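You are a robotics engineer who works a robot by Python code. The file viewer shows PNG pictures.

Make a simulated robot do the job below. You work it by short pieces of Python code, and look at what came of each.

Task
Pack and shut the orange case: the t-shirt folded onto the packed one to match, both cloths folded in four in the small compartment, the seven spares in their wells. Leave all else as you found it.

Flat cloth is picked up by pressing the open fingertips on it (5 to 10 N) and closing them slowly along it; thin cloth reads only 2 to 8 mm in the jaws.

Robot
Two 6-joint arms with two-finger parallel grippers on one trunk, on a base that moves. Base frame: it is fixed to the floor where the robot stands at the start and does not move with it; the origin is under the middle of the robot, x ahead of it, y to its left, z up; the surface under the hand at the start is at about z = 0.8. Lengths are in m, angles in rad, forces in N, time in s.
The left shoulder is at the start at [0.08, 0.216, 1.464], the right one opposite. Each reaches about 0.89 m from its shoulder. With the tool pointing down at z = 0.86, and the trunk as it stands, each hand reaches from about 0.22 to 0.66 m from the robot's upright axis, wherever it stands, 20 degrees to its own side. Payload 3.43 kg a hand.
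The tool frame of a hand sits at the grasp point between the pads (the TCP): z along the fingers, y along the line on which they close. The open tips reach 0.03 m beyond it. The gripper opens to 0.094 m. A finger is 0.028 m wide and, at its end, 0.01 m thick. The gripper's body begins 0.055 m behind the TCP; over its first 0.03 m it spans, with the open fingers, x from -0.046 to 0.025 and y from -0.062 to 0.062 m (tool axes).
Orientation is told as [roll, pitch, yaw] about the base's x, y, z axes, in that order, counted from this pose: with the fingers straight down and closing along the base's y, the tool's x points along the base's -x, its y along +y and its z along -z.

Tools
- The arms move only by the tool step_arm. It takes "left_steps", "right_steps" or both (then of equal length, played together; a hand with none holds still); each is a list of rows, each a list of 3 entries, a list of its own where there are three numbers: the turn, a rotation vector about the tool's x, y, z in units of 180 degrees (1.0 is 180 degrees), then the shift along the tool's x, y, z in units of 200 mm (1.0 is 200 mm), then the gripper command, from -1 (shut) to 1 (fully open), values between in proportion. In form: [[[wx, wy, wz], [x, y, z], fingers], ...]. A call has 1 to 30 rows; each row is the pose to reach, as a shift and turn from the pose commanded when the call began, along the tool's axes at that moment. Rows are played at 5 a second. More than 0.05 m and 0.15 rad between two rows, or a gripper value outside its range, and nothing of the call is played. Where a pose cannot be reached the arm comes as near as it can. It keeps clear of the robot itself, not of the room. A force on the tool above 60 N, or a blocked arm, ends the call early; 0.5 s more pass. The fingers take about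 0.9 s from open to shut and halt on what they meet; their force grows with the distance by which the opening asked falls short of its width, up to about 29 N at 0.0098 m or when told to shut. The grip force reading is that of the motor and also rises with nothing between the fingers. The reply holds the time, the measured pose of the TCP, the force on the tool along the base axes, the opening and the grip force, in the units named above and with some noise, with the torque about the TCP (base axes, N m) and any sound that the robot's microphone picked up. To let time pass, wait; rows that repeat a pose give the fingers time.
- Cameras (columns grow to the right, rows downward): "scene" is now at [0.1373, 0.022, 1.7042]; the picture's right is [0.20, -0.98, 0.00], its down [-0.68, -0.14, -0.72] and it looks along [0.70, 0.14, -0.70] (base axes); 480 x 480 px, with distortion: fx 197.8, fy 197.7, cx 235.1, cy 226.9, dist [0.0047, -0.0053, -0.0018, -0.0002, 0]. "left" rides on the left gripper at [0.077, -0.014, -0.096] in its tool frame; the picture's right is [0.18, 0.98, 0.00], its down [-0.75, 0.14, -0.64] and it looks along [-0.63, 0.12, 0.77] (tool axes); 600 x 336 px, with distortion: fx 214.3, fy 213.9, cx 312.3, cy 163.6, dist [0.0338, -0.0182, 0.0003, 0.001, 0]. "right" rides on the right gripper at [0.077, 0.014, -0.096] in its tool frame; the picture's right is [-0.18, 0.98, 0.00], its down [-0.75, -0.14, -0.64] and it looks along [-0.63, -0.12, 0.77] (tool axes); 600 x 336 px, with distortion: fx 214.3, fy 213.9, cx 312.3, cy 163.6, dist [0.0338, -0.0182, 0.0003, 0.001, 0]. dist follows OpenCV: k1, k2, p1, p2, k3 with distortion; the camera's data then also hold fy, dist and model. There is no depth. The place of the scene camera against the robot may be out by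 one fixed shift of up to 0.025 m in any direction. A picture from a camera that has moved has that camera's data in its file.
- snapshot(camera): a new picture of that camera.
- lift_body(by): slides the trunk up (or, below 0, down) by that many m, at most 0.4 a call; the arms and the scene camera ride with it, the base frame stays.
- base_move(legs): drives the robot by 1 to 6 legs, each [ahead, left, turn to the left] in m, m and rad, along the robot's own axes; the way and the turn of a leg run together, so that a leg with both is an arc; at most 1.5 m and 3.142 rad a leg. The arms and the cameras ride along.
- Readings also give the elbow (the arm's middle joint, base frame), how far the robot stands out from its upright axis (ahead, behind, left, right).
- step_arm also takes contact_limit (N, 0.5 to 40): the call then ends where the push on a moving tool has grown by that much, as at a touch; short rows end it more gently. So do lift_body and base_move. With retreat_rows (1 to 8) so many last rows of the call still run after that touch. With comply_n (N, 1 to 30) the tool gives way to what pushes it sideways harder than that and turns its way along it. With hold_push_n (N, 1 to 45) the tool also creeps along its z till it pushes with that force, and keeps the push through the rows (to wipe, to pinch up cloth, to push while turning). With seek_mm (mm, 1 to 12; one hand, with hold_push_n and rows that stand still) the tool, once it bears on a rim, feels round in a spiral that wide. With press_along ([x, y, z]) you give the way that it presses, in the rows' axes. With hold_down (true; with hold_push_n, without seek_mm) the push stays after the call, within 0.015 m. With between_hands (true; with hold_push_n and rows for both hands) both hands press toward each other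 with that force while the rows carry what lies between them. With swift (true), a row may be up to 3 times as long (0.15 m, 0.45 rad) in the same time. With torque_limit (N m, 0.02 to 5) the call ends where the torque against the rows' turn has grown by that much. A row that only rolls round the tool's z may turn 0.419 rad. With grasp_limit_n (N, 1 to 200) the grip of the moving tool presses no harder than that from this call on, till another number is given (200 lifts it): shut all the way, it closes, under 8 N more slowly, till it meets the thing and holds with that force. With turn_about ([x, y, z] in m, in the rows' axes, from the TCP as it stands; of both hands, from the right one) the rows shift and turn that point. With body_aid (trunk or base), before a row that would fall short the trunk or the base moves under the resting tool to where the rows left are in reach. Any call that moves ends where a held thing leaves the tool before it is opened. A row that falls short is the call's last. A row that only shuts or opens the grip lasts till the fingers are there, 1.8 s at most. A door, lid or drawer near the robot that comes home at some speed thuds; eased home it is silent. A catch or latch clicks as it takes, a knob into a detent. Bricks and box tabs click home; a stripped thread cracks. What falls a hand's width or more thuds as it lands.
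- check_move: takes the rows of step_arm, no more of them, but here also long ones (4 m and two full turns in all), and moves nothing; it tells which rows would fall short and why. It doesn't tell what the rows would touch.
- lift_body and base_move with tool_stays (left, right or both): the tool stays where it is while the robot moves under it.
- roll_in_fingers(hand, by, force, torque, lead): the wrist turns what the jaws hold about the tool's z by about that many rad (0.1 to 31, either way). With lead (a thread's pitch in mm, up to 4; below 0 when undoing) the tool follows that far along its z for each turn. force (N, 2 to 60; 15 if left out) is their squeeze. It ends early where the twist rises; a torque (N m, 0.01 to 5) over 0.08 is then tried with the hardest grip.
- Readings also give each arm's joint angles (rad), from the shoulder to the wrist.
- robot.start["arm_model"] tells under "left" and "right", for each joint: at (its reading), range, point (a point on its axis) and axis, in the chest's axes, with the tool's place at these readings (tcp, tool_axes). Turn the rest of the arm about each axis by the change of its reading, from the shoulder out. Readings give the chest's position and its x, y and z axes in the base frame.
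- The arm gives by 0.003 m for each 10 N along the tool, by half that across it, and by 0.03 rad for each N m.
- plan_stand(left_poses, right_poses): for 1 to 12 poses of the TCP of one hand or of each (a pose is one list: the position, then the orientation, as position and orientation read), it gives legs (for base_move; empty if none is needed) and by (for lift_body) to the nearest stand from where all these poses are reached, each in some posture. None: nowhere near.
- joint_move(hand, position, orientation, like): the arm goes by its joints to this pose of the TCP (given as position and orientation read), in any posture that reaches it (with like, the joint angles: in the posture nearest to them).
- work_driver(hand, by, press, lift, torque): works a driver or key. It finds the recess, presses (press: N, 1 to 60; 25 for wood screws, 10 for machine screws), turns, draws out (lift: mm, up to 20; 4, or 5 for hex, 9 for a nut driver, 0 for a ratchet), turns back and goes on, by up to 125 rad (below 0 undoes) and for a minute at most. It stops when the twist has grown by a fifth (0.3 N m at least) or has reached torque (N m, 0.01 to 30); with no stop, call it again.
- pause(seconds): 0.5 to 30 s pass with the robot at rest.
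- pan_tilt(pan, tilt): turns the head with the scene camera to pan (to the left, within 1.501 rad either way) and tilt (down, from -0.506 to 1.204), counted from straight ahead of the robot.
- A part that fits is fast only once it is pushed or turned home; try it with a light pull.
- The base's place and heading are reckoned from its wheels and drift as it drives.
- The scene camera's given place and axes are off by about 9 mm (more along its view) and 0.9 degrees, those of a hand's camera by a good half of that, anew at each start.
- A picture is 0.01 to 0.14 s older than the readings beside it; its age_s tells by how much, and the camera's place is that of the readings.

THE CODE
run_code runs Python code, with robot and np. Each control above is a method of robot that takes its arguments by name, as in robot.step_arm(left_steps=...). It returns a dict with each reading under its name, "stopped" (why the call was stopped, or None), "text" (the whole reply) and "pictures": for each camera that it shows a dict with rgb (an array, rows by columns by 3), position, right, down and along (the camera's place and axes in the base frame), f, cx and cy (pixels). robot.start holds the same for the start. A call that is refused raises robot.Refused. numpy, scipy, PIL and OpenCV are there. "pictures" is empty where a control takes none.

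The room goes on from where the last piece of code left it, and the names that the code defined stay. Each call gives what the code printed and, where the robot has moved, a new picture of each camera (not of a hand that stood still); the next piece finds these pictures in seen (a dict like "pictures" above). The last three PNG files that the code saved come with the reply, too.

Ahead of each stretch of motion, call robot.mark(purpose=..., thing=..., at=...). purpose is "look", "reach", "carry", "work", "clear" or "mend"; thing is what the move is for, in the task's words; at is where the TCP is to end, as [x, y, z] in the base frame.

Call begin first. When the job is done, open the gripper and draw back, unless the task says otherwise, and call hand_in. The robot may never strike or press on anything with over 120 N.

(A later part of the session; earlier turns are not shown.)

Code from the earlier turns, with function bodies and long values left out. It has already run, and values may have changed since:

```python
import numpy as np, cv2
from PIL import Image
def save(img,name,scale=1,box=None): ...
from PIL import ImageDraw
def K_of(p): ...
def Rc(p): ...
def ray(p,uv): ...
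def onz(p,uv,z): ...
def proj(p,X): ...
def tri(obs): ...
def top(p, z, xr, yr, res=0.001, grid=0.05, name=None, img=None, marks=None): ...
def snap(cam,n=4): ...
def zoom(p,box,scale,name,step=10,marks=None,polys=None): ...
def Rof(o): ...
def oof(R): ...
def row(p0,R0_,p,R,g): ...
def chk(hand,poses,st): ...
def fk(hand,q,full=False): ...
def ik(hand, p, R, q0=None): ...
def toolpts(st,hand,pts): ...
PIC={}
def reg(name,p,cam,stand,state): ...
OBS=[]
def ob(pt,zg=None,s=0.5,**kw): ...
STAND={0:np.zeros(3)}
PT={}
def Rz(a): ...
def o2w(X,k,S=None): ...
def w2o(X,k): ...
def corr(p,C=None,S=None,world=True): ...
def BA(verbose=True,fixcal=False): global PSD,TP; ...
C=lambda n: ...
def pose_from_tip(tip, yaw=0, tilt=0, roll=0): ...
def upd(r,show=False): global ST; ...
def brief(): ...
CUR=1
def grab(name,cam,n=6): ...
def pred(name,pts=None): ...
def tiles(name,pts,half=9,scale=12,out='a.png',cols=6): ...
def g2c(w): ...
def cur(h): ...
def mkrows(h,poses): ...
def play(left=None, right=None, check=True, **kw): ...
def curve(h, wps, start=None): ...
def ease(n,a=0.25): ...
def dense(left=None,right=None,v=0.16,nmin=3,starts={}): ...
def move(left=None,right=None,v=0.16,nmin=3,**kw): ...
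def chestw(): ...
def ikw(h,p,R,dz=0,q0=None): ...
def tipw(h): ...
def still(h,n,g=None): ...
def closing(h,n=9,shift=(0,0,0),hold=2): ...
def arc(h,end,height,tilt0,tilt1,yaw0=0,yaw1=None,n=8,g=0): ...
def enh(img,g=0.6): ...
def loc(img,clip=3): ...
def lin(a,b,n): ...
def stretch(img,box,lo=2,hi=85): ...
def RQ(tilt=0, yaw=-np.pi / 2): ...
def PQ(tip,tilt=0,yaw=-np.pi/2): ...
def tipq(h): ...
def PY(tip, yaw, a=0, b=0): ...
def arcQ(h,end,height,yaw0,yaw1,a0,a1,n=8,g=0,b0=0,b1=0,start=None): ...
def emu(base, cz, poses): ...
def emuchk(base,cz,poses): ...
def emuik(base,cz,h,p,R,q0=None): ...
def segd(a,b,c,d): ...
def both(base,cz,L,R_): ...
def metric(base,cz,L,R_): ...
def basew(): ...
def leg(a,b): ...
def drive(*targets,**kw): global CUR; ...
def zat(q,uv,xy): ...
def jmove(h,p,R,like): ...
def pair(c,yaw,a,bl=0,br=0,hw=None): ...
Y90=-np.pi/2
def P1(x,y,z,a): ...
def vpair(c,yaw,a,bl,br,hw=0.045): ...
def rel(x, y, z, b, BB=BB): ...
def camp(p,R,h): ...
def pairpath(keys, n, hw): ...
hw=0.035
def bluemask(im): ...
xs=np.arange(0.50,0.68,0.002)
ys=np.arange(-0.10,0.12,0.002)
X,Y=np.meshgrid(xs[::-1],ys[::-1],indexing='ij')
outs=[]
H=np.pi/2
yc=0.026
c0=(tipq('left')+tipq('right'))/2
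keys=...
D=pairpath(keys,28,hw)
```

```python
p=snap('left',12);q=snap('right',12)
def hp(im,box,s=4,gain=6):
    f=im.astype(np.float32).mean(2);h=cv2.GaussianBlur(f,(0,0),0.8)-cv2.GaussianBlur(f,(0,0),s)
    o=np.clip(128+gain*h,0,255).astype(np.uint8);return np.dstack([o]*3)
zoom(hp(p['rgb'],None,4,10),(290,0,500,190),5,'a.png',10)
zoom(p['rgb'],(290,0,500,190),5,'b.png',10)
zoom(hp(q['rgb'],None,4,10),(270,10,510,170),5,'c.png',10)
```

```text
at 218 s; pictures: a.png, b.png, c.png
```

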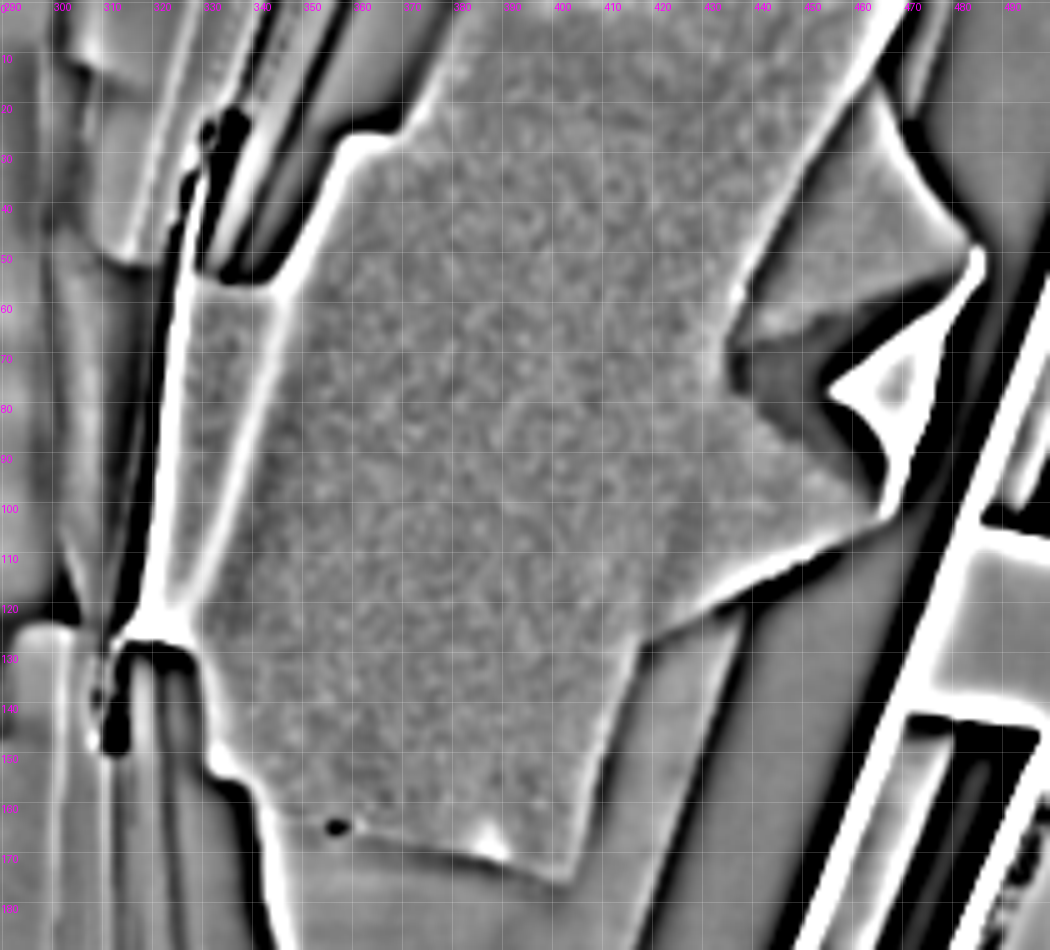

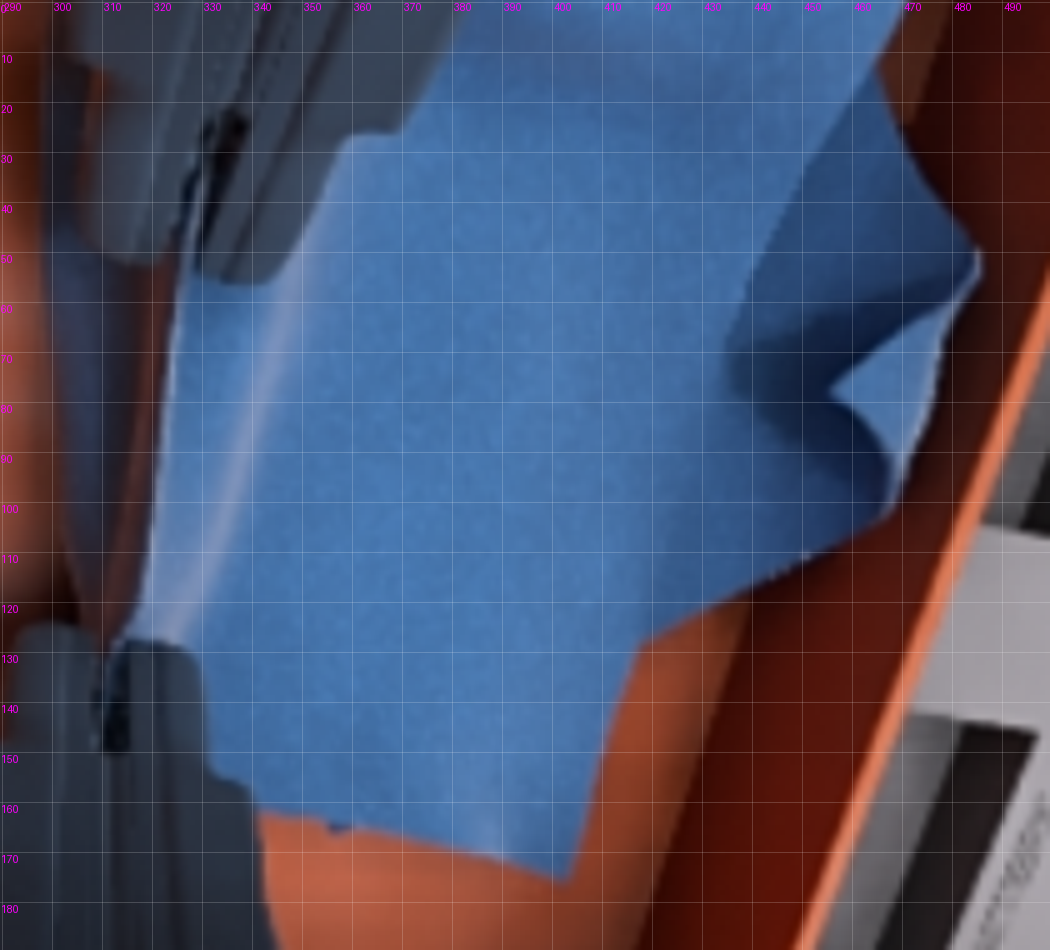

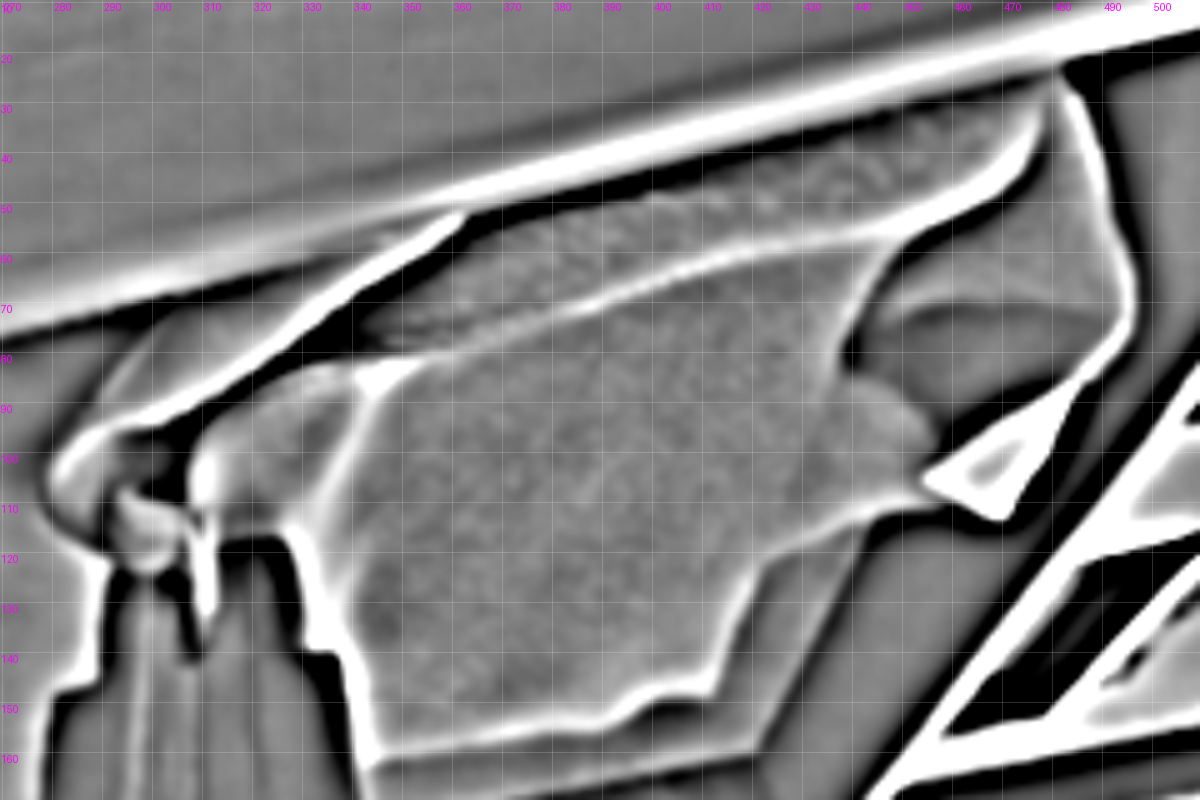

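```python
robot.mark(purpose='mend',thing='blue cloth, inner layer slipped: back to the table',at=[0.66,-0.46,0.86])
c0=(tipq('left')+tipq('right'))/2
keys=[(c0[0],c0[1],c0[2],H,-0.08,0.40,-0.36,0),(0.635,yc,0.90,H,0.0,0.40,-0.36,0),(0.59,yc,0.98,H,0.15,0.40,-0.36,0),(0.53,yc,1.045,H,0.3,0.40,-0.36,0)]
r=play(**pairpath(keys,13,hw));brief()
if r and not r['stopped']:
    drive((0.13,-0.46,0));brief()
grab('L37','left');grab('R37','right');grab('S37','scene')
save(PIC['L37']['rgb'],'b.png',2);save(PIC['R37']['rgb'],'c.png',2)
save(PIC['S37']['rgb'],'a.png',4,(120,220,340,420))
```

```text
left [0.5238 0.0739 1.0719] [-0.323  0.382  1.456] F [3.5, 0.6, 0.4] gap 0.0028 9.2 el [0.181, 0.236, 1.137]
right [ 0.5248 -0.0189  1.0731] [-0.319 -0.344  1.702] F [2.5, 2.9, 2.2] gap 0.0029 28.5 el [0.197, -0.208, 1.136]
t 220.7 base [0.13, 0.0148, 0.018] chest [0.1282, 0.0121, 1.5002]
base now [ 0.1319 -0.4636  0.0047] stand 8
left [ 0.5367 -0.4007  1.0717] [-0.321  0.384  1.459] F [3.0, 1.2, 0.3] gap 0.0028 9.7 el [0.193, -0.242, 1.1369]
right [ 0.5381 -0.4933  1.0728] [-0.319 -0.342  1.705] F [1.5, 1.3, 3.8] gap 0.0029 28.8 el [0.211, -0.686, 1.136]
t 224.2 base [0.1422, -0.4683, 0.02] chest [0.141, -0.4633, 1.5002]
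at 224 s; pictures: scene, right, left, b.png, c.png, a.png
```

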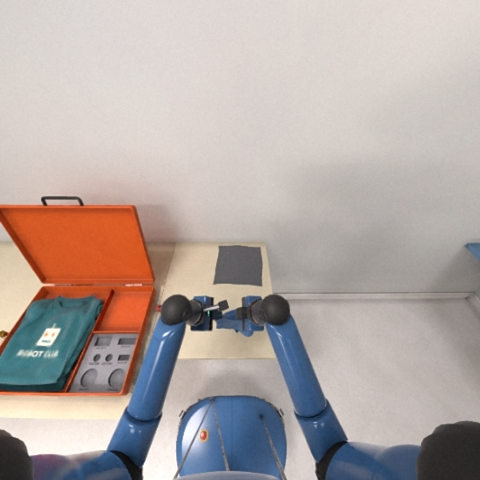

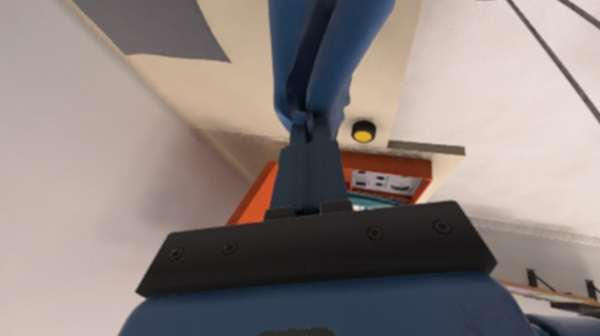

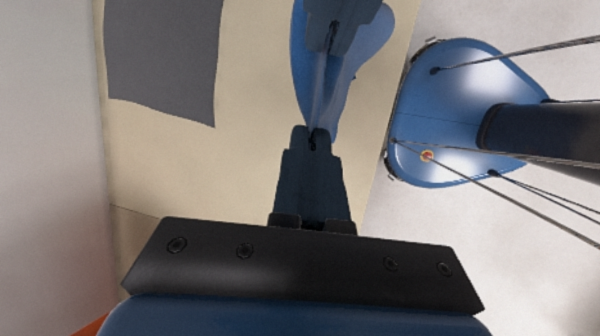

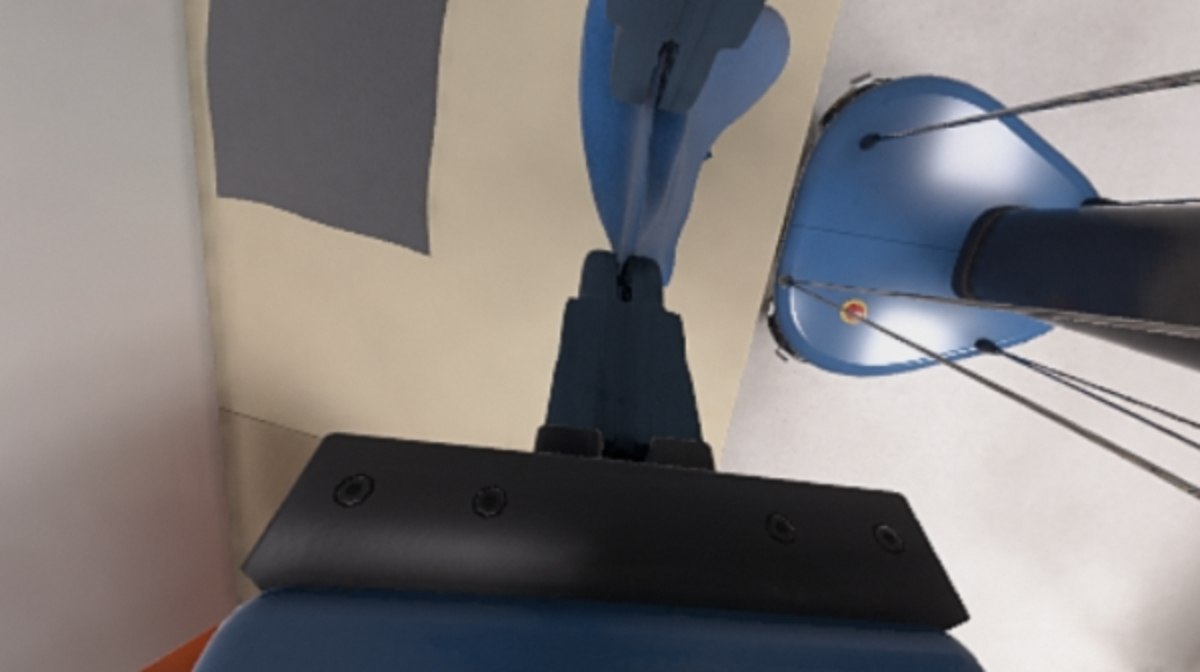

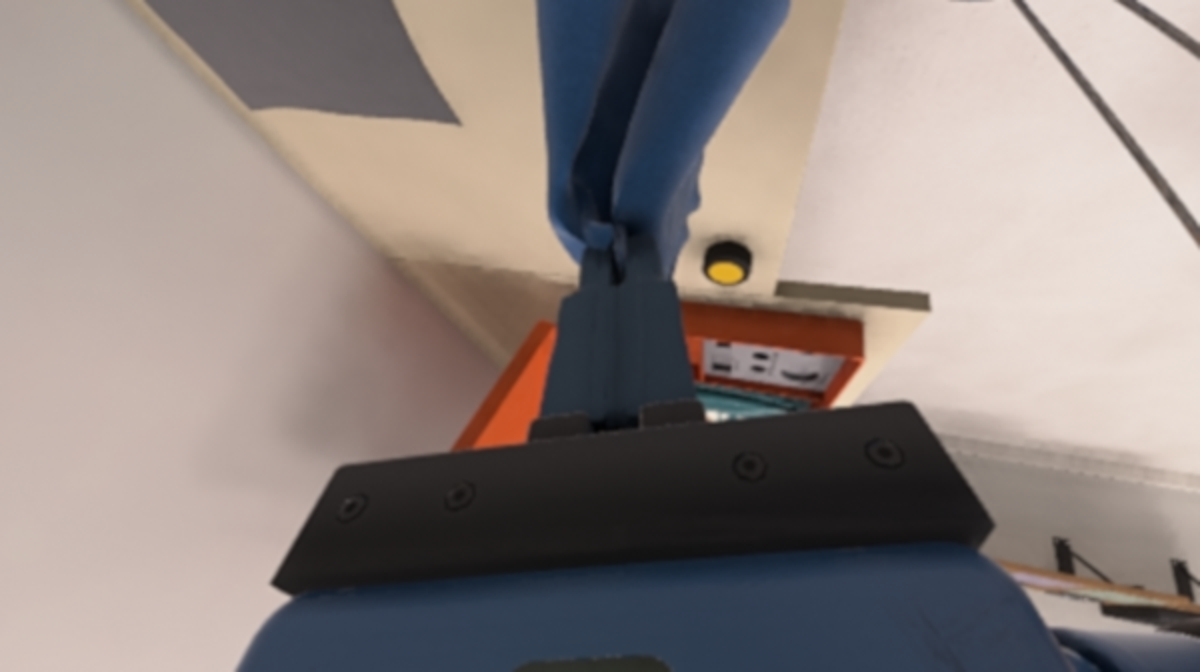

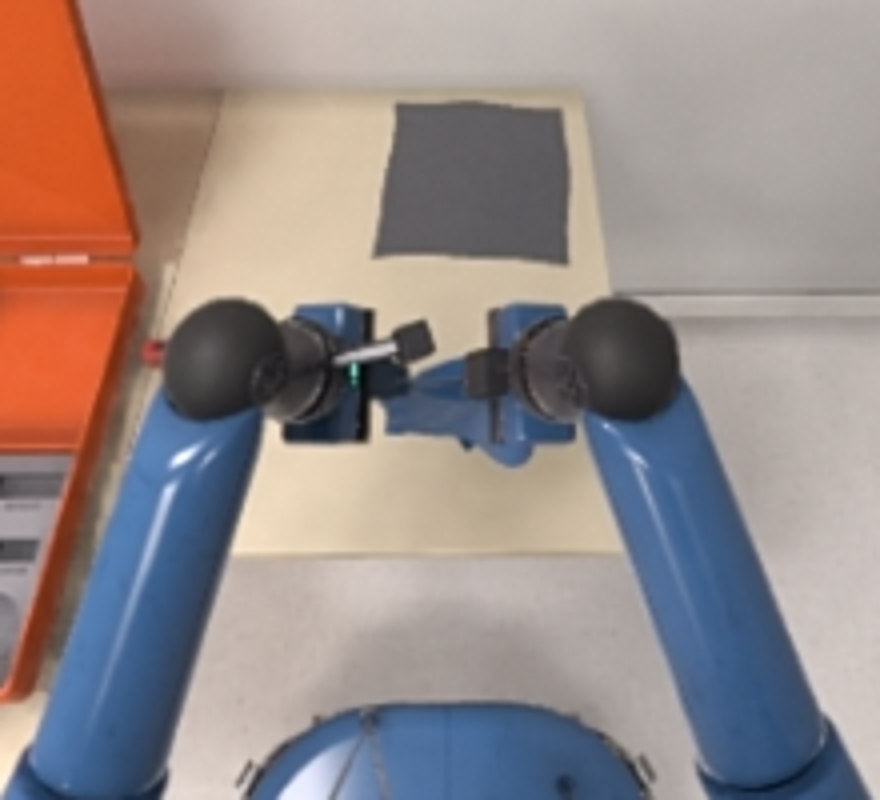

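```python
c0=(tipq('left')+tipq('right'))/2;print(c0)
yc=-0.45
keys=[(c0[0],c0[1],c0[2],H,0.3,0.40,-0.36,0),(0.42,yc,0.99,H,0.25,0.40,-0.36,0),(0.395,yc,0.895,H,0.1,0.40,-0.36,0),(0.47,yc,0.865,H,-0.05,0.40,-0.36,0),(0.57,yc,0.84,H,-0.12,0.40,-0.36,0),(0.68,yc,0.822,H,-0.03,0.40,-0.36,0)]
for k in keys[1:]: print(np.round(metric(basew(),1.5,*pair(k[:3],k[3],k[4],k[5],k[6],hw)),3))
r=play(**pairpath(keys,28,hw));brief();print(tipq('left'),tipq('right'))
grab('L38','left');grab('R38','right');grab('S38','scene')
save(PIC['L38']['rgb'],'b.png',2);save(PIC['R38']['rgb'],'c.png',2)
top(C('S38'),0.805,(0.44,0.80),(-0.64,-0.28),0.0004,0.02,'a.png')
```

```text
[ 0.5357 -0.4489  1.0452]
[0.    0.093 2.287 1.418]
[0.    0.093 1.996 1.277]
[0.    0.093 1.695 1.455]
[0.    0.093 1.25  1.446]
[0.    0.093 0.648 1.162]
left [ 0.6906 -0.4003  0.8498] [0.033 0.401 1.599] F [1.7, -0.3, 0.3] gap 0.0028 9.8 el [0.423, -0.279, 1.202]
right [ 0.6919 -0.4931  0.8507] [ 0.033 -0.363  1.576] F [0.5, 3.2, 2.1] gap 0.0029 28.7 el [0.429, -0.63, 1.202]
t 230.8 base [0.1422, -0.4685, 0.02] chest [0.1414, -0.4657, 1.5002]
[ 0.6804 -0.4158  0.8217] [ 0.6803 -0.4859  0.8222]
at 231 s; pictures: scene, right, left, b.png, c.png, a.png
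```

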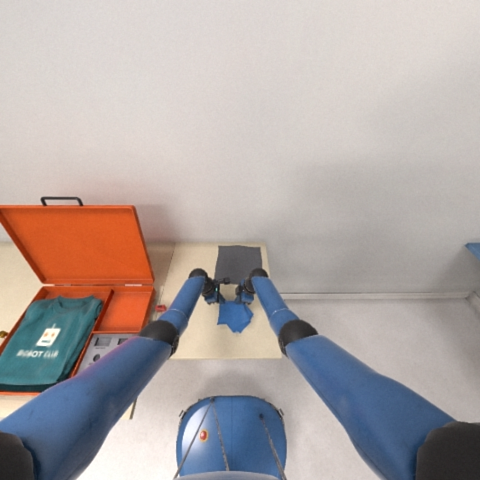

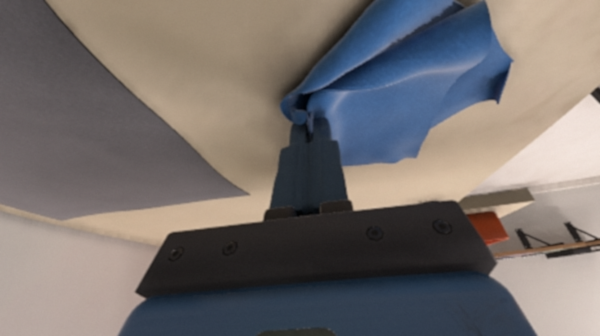

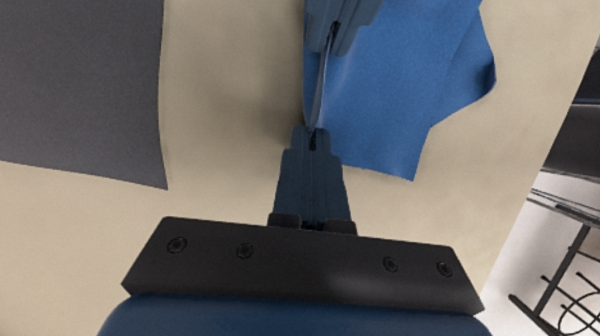

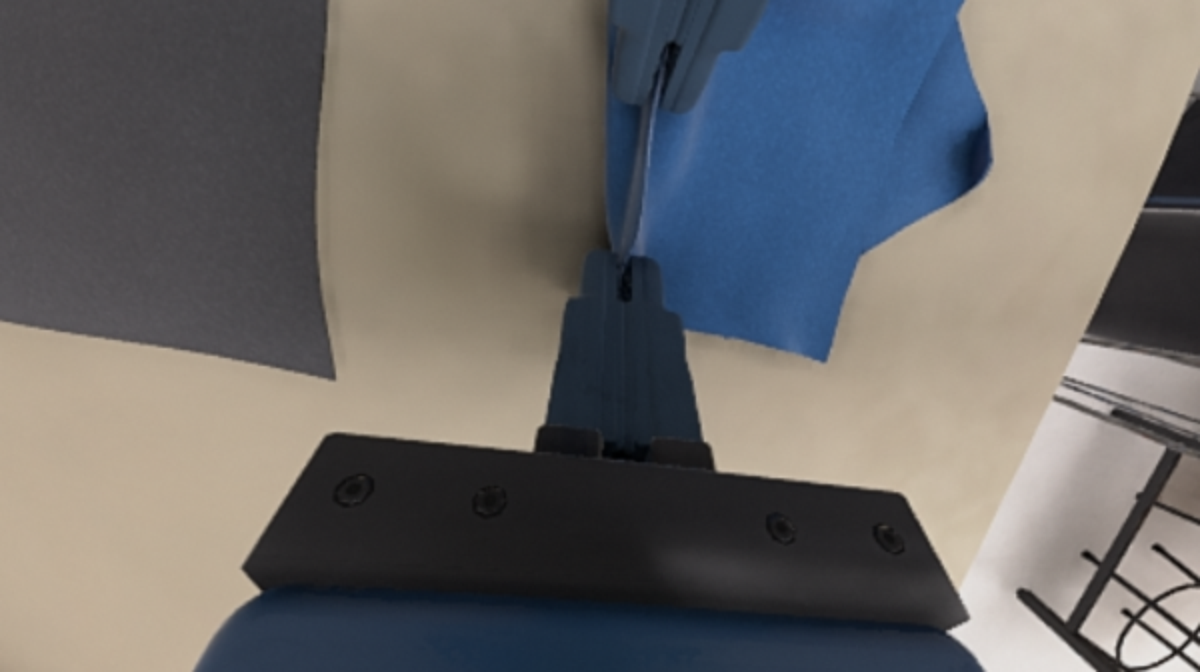

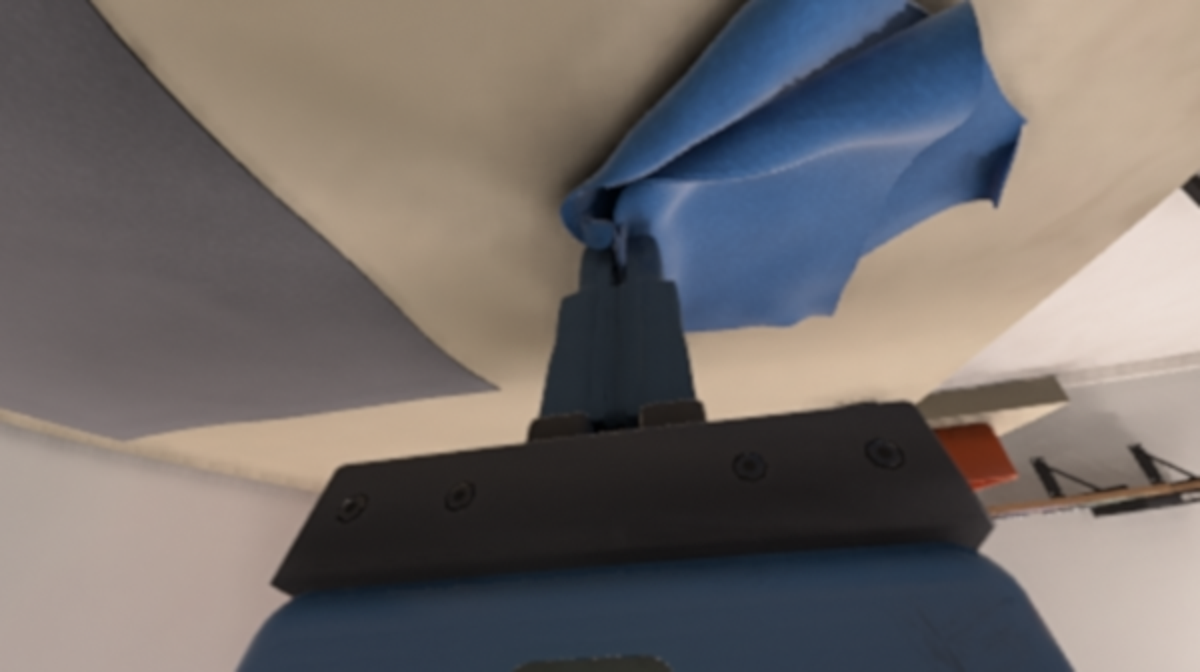

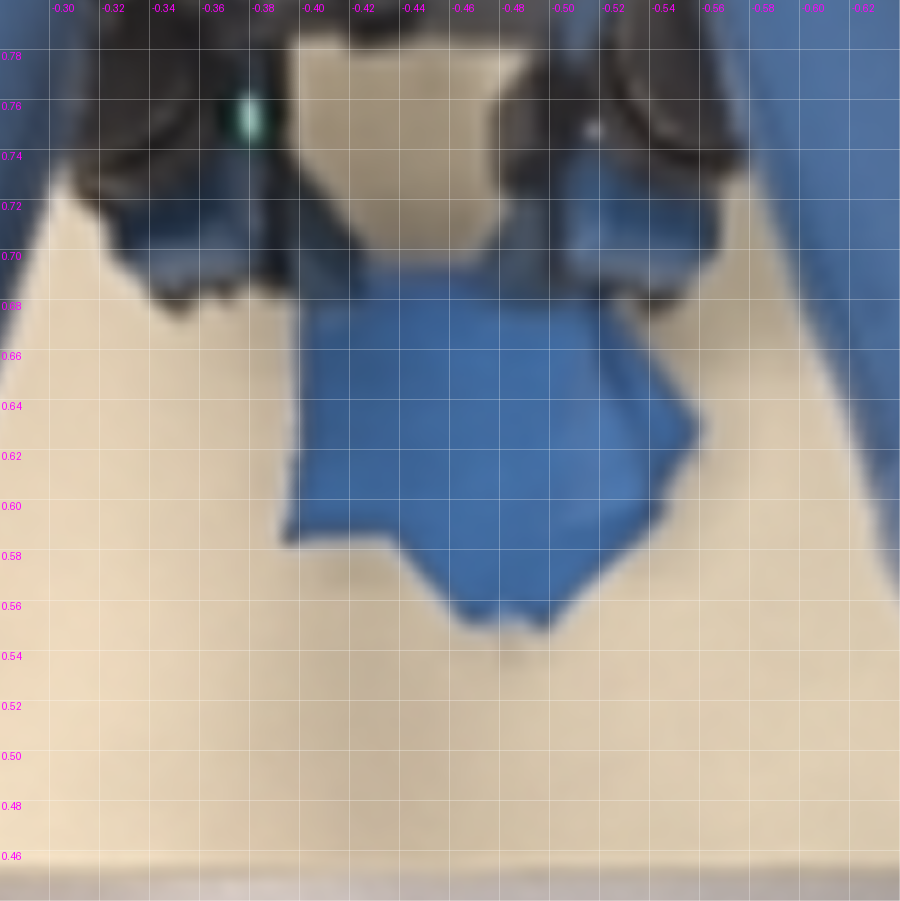

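```python
ob('gr nl',L38=(167.8,189.6),R38=(250,194.3),L37=(214.7,127.5),R37=(231,62.3));ob('gr fl',L37=(108.3,97.5),s=0.8)
ob('gr nl',S37=(213.3,283.7));ob('gr nr',S37=(261.6,285.6));ob('gr fl',S37=(218.7,245.5));ob('gr fr',S37=(260.3,247.0))
BA(False);print(STAND[CUR],basew())
for n in('L37','R37','S37','L38','R38'):
    print(n,[(o[1],np.round(proj(C(n),PT[o[1]])[0]-o[2],1).tolist()) for o in OBS if o[0]==n])
zoom(PIC['L38']['rgb'],(340,20,520,200),5,'a.png',10)
zoom(PIC['R38']['rgb'],(340,0,530,180),5,'b.png',10)
top(C('L38'),0.805,(0.50,0.72),(-0.56,-0.34),0.0003,0.01,'c.png')
```

```text
[-0.0119  0.0012 -0.0115] [ 0.1303 -0.4673  0.0085]
L37 [('gr nl', [0.2, 0.3]), ('gr fl', [0.1, -0.1])]
R37 [('gr nl', [0.4, -0.0])]
S37 [('gr nl', [-0.9, 0.2]), ('gr nr', [0.5, 0.4]), ('gr fl', [-0.4, -0.5]), ('gr fr', [0.0, -0.2])]
L38 [('gr nl', [-0.5, -0.4])]
R38 [('gr nl', [0.5, -0.1])]
at 231 s; pictures: a.png, b.png, c.png
```

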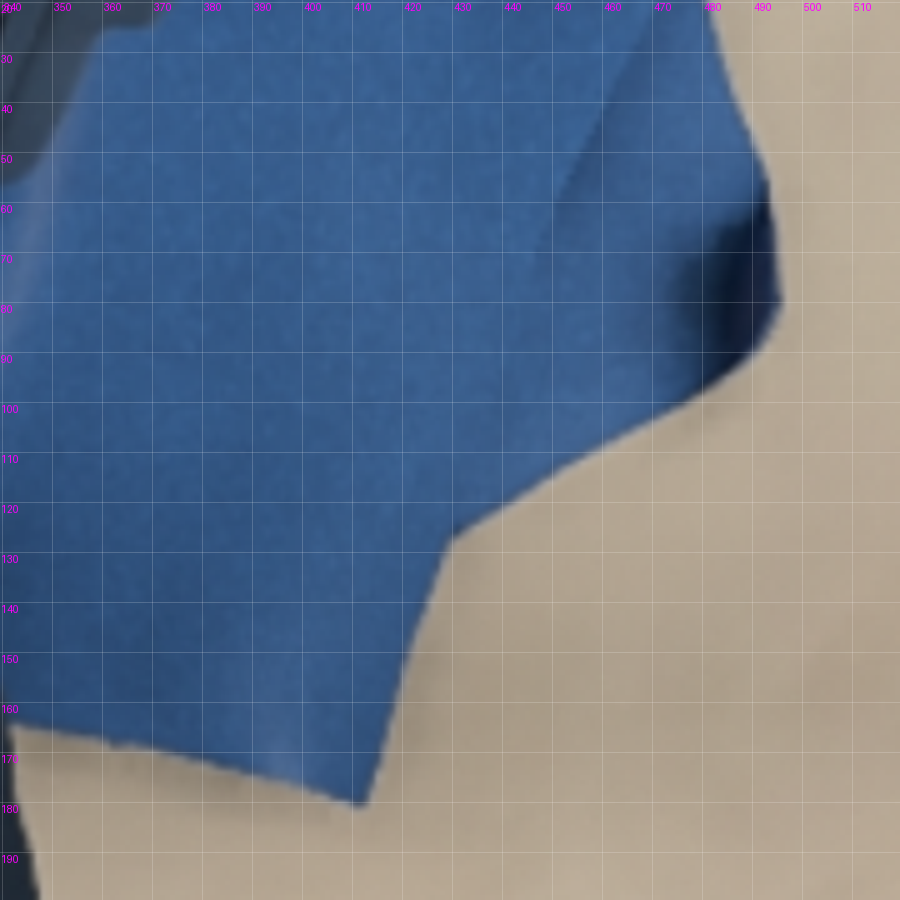

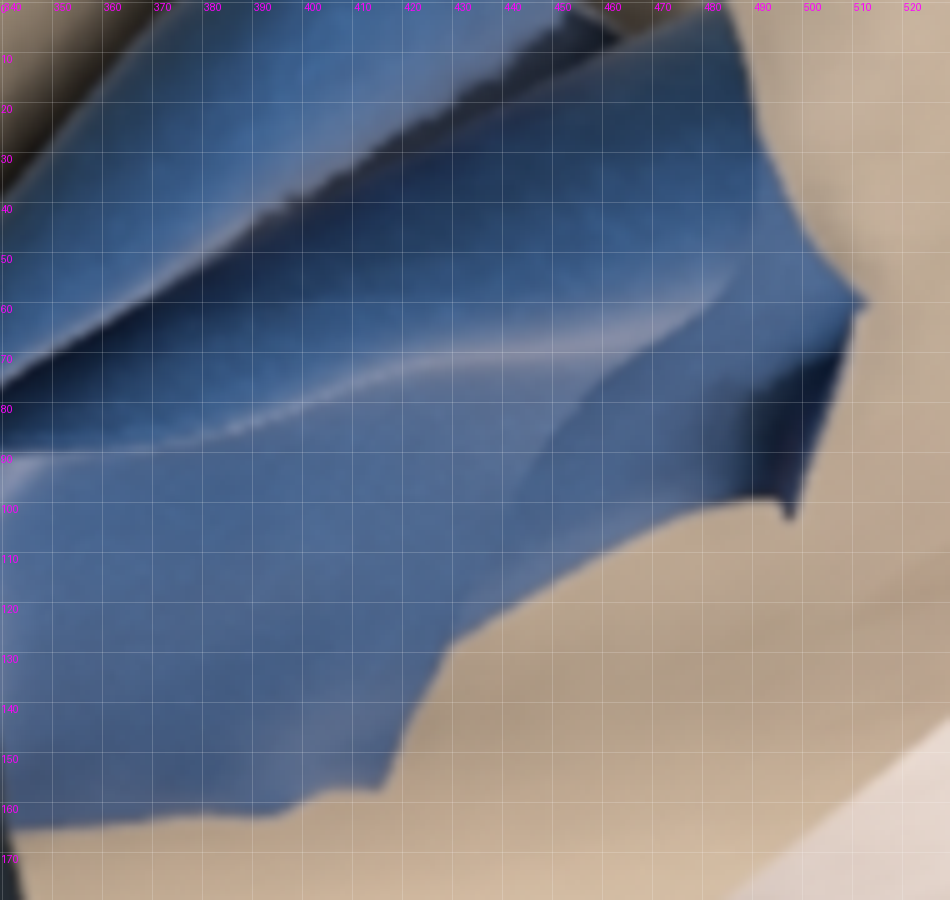

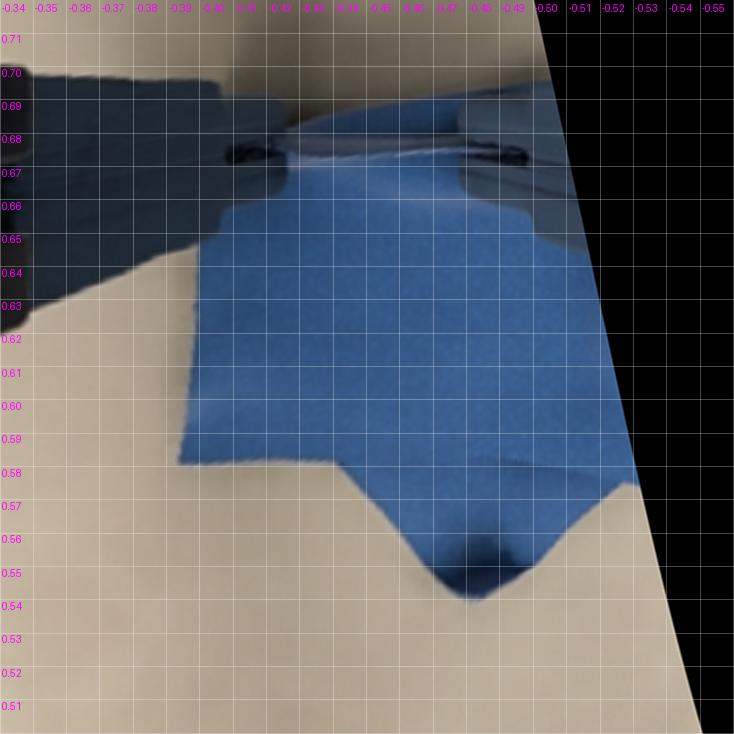

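```python
print(tri([(C('L38'),(413,181)),(C('R38'),(416,157.5))]))
print(tri([(C('L38'),(495.5,80)),(C('R38'),(497.5,103.5))]))
print(tri([(C('L38'),(493,56)),(C('R38'),(513,60))]))
print(tri([(C('L38'),(429.5,127.5)),(C('R38'),(429,129))]))
b=basew()
def clear2(Lp,Rp):
    # rough hand-hand clearance from point clouds of body, fingers, camera
    def cloud(h,p,R):
        P_=[[x,y,z] for x in(-0.046,-0.01,0.025) for y in(-0.062,-0.03,0,0.03,0.062) for z in(-0.055,-0.07,-0.085)]
        P_+=[[0.045*np.cos(t)-0.005,0.045*np.sin(t),z] for t in np.arange(0,6.28,0.5) for z in(-0.1,-0.13,-0.16,-0.19,-0.22)]
        P_+=[[x,y,z] for x in(-0.014,0.014) for y in(-0.03,0,0.03) for z in(-0.04,-0.02,0,0.015,0.028)]
        cy=-0.014 if h=='left' else 0.014
        P_+=[[0.077+x,cy+y,-0.1+z] for x in(-0.015,0,0.018) for y in(-0.018,0,0.018) for z in(-0.02,0,0.015)]
        return p+np.array(P_)@R.T
    A=cloud('left',*Lp[:2]);B=cloud('right',*Rp[:2])
    return np.linalg.norm(A[:,None]-B[None],axis=2).min()
print(clear2(cur('left'),cur('right')))
for bl,br in[(-0.25,0.45),(-0.3,0.45),(-0.2,0.5)]:
    Lp=PY((0.584,-0.409,0.806),Y90,-0.05,bl);Rp=PY((0.553,-0.478,0.812),Y90,0,br)
    print(bl,br,Lp[1][:,2],clear2(Lp,Rp),both(b,1.5,Lp,Rp))
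```

```text
(array([ 0.5802, -0.3935,  0.8049]), [array([0.1, 0. ]), array([-0.1, -0. ])])
(array([ 0.5544, -0.481 ,  0.8197]), [array([ 0.4, -0. ]), array([-0.4, -0.1])])
(array([ 0.5481, -0.5008,  0.8032]), [array([ 0.8, -0.1]), array([-1. , -0.1])])
(array([ 0.5803, -0.4405,  0.8033]), [array([0.1, 0. ]), array([-0.1, -0. ])])
0.02807117154950146
-0.25 0.45 [ 0.0484 -0.2474 -0.9677] 0.021937236762105225 eL 0.000 eR 0.000 sep 0.095 qL [-0.28  0.11  1.22  0.24 -1.23 -1.38] qR [-0.28  0.06  1.25  0.46 -1.21  1.72] elz 1.14 1.14
-0.3 0.45 [ 0.0477 -0.2955 -0.9541] 0.02765264327974527 eL 0.000 eR 0.000 sep 0.096 qL [-0.25  0.11  1.22  0.3  -1.22 -1.43] qR [-0.28  0.06  1.25  0.46 -1.21  1.72] elz 1.14 1.14
-0.2 0.5 [ 0.049  -0.1987 -0.9788] 0.023775991625749553 eL 0.000 eR 0.000 sep 0.094 qL [-0.3   0.12  1.22  0.19 -1.24 -1.33] qR [-0.25  0.06  1.24  0.52 -1.21  1.67] elz 1.14 1.14
at 231 s; pictures: none, as the robot has not moved
```

```python
tl=tipq('left');tr=tipq('right')
r=move(left=[PY(tl+[0,0.002,0.006],H,-0.03,0.4)+(0.025,)],right=[PY(tr+[0,-0.002,0.006],H,-0.03,-0.36)+(0.025,)],nmin=4)
Wl=[PY((0.675,-0.395,0.865),H-0.05,0,0.35)+(0.03,),PY((0.64,-0.35,0.885),0.7,0,0.15)+(0.032,),PY((0.605,-0.365,0.875),-0.6,-0.03,0)+(0.034,),PY((0.586,-0.408,0.84),Y90,-0.06,0)+(0.034,),PY((0.585,-0.409,0.807),Y90,-0.06,0)+(0.034,)]
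Wr=[PY((0.675,-0.505,0.865),H-0.05,0,-0.33)+(0.028,),PY((0.635,-0.57,0.885),0.7,0,-0.12)+(0.028,),PY((0.59,-0.595,0.88),-0.5,0,0.05)+(0.028,),PY((0.56,-0.575,0.865),-1.35,0,0.18)+(0.028,),PY((0.553,-0.555,0.855),Y90,0,0.22)+(0.028,)]
D=dense(Wl,Wr,0.16);print(len(D['left']),min(clear2(a,c) for a,c in zip(D['left'],D['right'])),clear2(D['left'][-1],D['right'][-1]))
r=play(**D);brief();print(tipq('left'),tipq('right'))
grab('L39','left');grab('R39','right')
save(PIC['L39']['rgb'],'b.png',2);save(PIC['R39']['rgb'],'c.png',2)
top(C('L39'),0.804,(0.50,0.72),(-0.56,-0.34),0.0003,0.01,'a.png')
```

```text
35 0.030762399948463023 0.030762399948463023
left [ 0.5947 -0.4049  0.8375] [ 0.061 -0.004 -1.559] F [0.9, -1.0, 0.3] gap 0.033 0.2 el [0.305, -0.286, 1.149]
right [ 0.5656 -0.5589  0.8842] [ 0.     0.22  -1.557] F [0.7, -4.1, -2.5] gap 0.028 0.1 el [0.258, -0.672, 1.138]
t 240.0 base [0.1422, -0.4685, 0.02] chest [0.1411, -0.4658, 1.5002]
[ 0.5854 -0.4091  0.8071] [ 0.5526 -0.5559  0.8544]
at 240 s; pictures: scene, right, left, b.png, c.png, a.png
```

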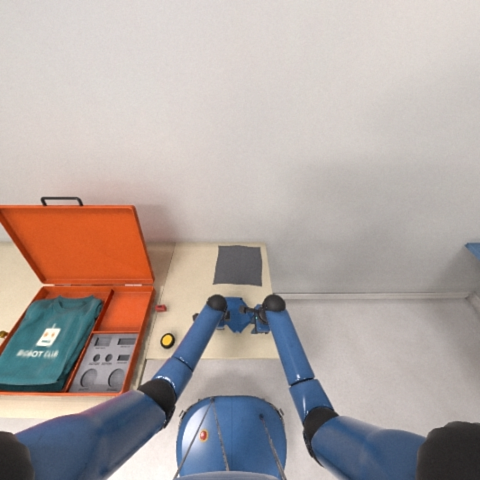

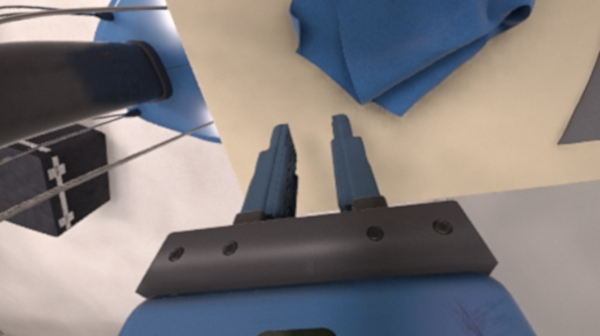

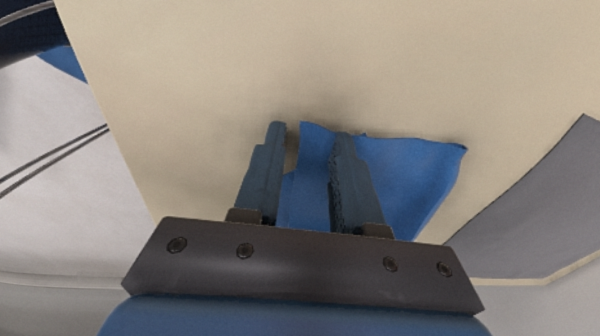

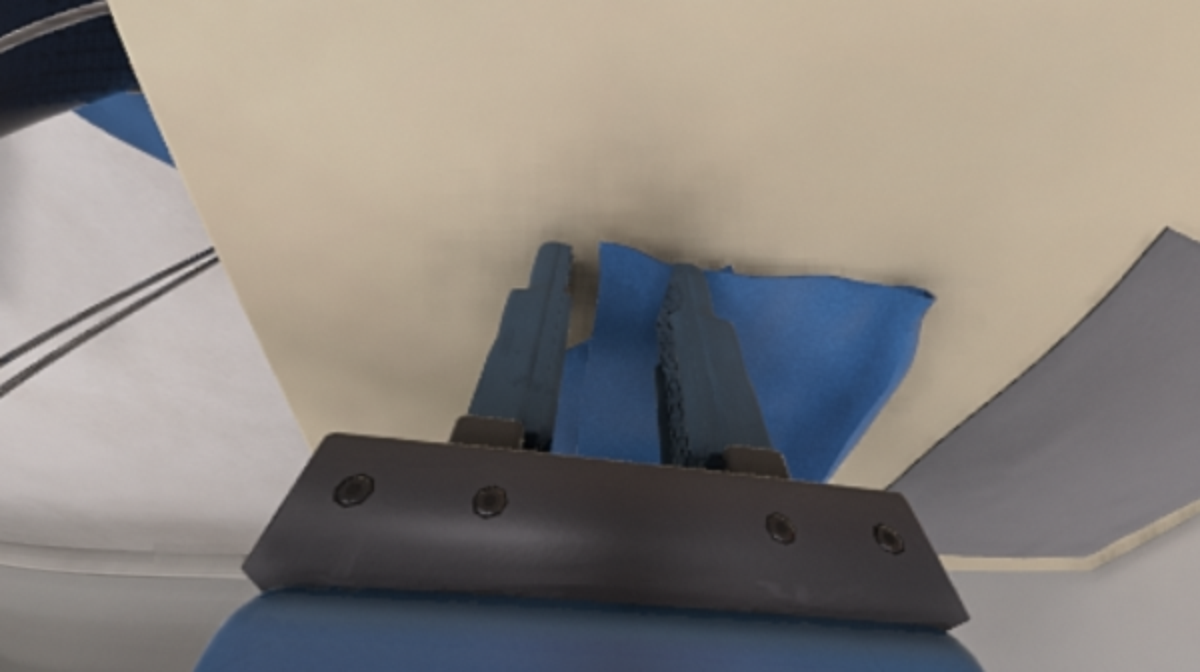

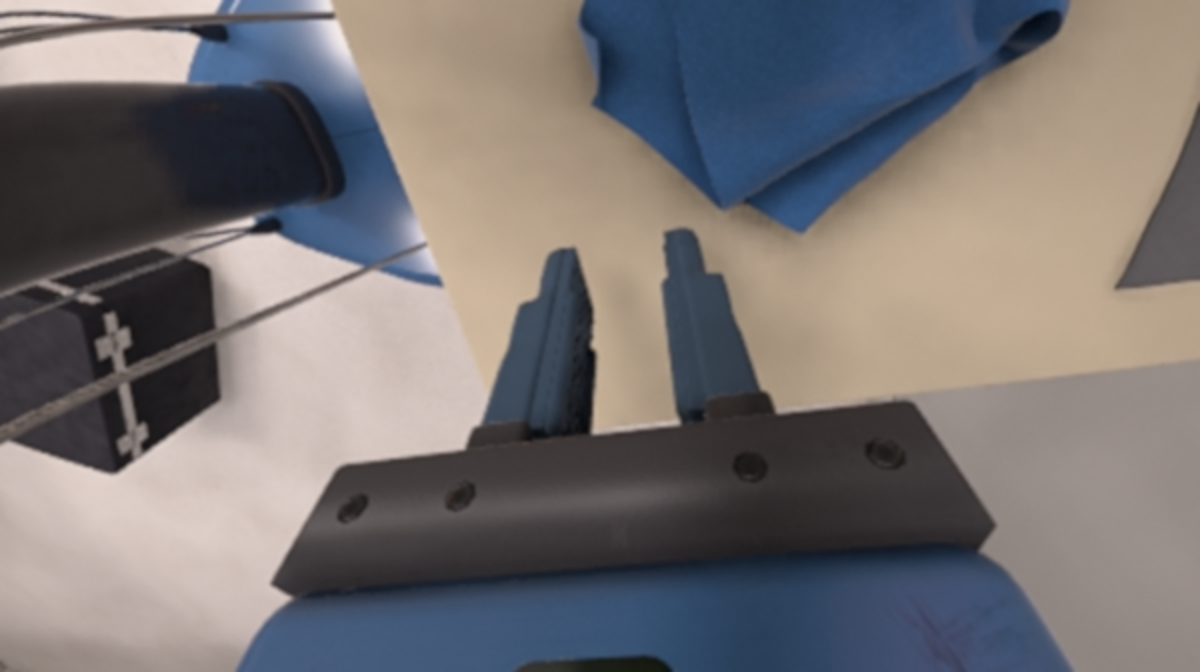

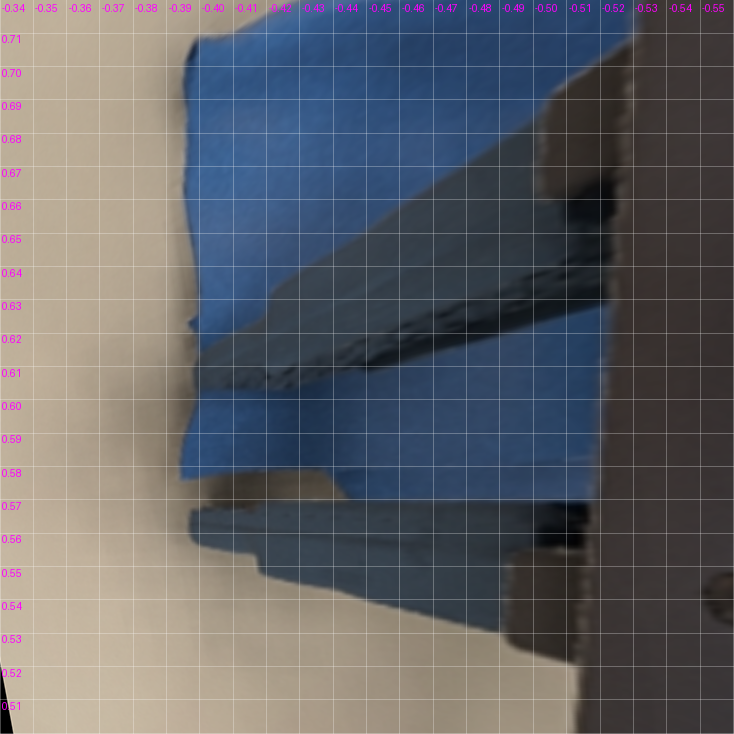

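```python
r=play(left=still('left',4),check=False,hold_push_n=6);brief()
r=play(left=closing('left',7,(0.0155,0,0),4),check=False,hold_push_n=6);brief();print(tipq('left'))
Lp=PY((0.606,-0.403,0.835),Y90,0,-0.45)+(0,)
Wr=[PY((0.553,-0.50,0.848),Y90,0,0.2)+(0.028,),PY((0.552,-0.481,0.835),Y90,0,0.2)+(0.028,)]
D=dense([Lp],Wr,0.1,nmin=7);print(len(D['left']),[round(clear2(a,c),3) for a,c in zip(D['left'],D['right'])],clear2(Lp,PY((0.552,-0.481,0.808),Y90,0,0.2)))
r=play(**D);brief()
grab('L40','left');grab('R40','right')
save(PIC['L40']['rgb'],'b.png',2);save(PIC['R40']['rgb'],'c.png',2)
top(C('R40'),0.804,(0.50,0.72),(-0.58,-0.36),0.0003,0.01,'a.png')
```

```text
left [ 0.5951 -0.4049  0.8324] [ 0.065 -0.005 -1.559] F [-0.4, -0.7, 5.3] gap 0.0329 0.0 el [0.307, -0.287, 1.15]
right [ 0.5652 -0.5578  0.8844] [ 0.     0.22  -1.557] F [0.2, -3.6, -2.5] gap 0.028 0.0 el [0.259, -0.672, 1.138]
t 241.1 base [0.1422, -0.4685, 0.02] chest [0.1402, -0.4656, 1.5003]
left [ 0.6108 -0.4051  0.8331] [ 0.066 -0.004 -1.553] F [-0.7, -2.0, 5.9] gap 0.002 28.3 el [0.322, -0.292, 1.155]
right [ 0.5654 -0.5579  0.8844] [ 0.     0.22  -1.557] F [0.6, -2.6, -3.3] gap 0.028 0.1 el [0.259, -0.672, 1.138]
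t 243.5 base [0.1422, -0.4684, 0.02] chest [0.1405, -0.4657, 1.5002]
[ 0.6016 -0.4094  0.8027]
8 [np.float64(0.033), np.float64(0.034), np.float64(0.03), np.float64(0.029), np.float64(0.029), np.float64(0.023), np.float64(0.022), np.float64(0.019)] 0.009706924281852217
left [ 0.617  -0.3854  0.8598] [-0.007 -0.447 -1.559] F [0.5, -1.4, 0.3] gap 0.002 28.9 el [0.318, -0.261, 1.151]
right [ 0.5647 -0.4839  0.8649] [ 0.     0.199 -1.557] F [-1.0, -3.9, -3.2] gap 0.028 0.0 el [0.282, -0.654, 1.141]
t 245.4 base [0.1422, -0.4685, 0.02] chest [0.1414, -0.4655, 1.5002]
at 245 s; pictures: scene, right, left, b.png, c.png, a.png
```

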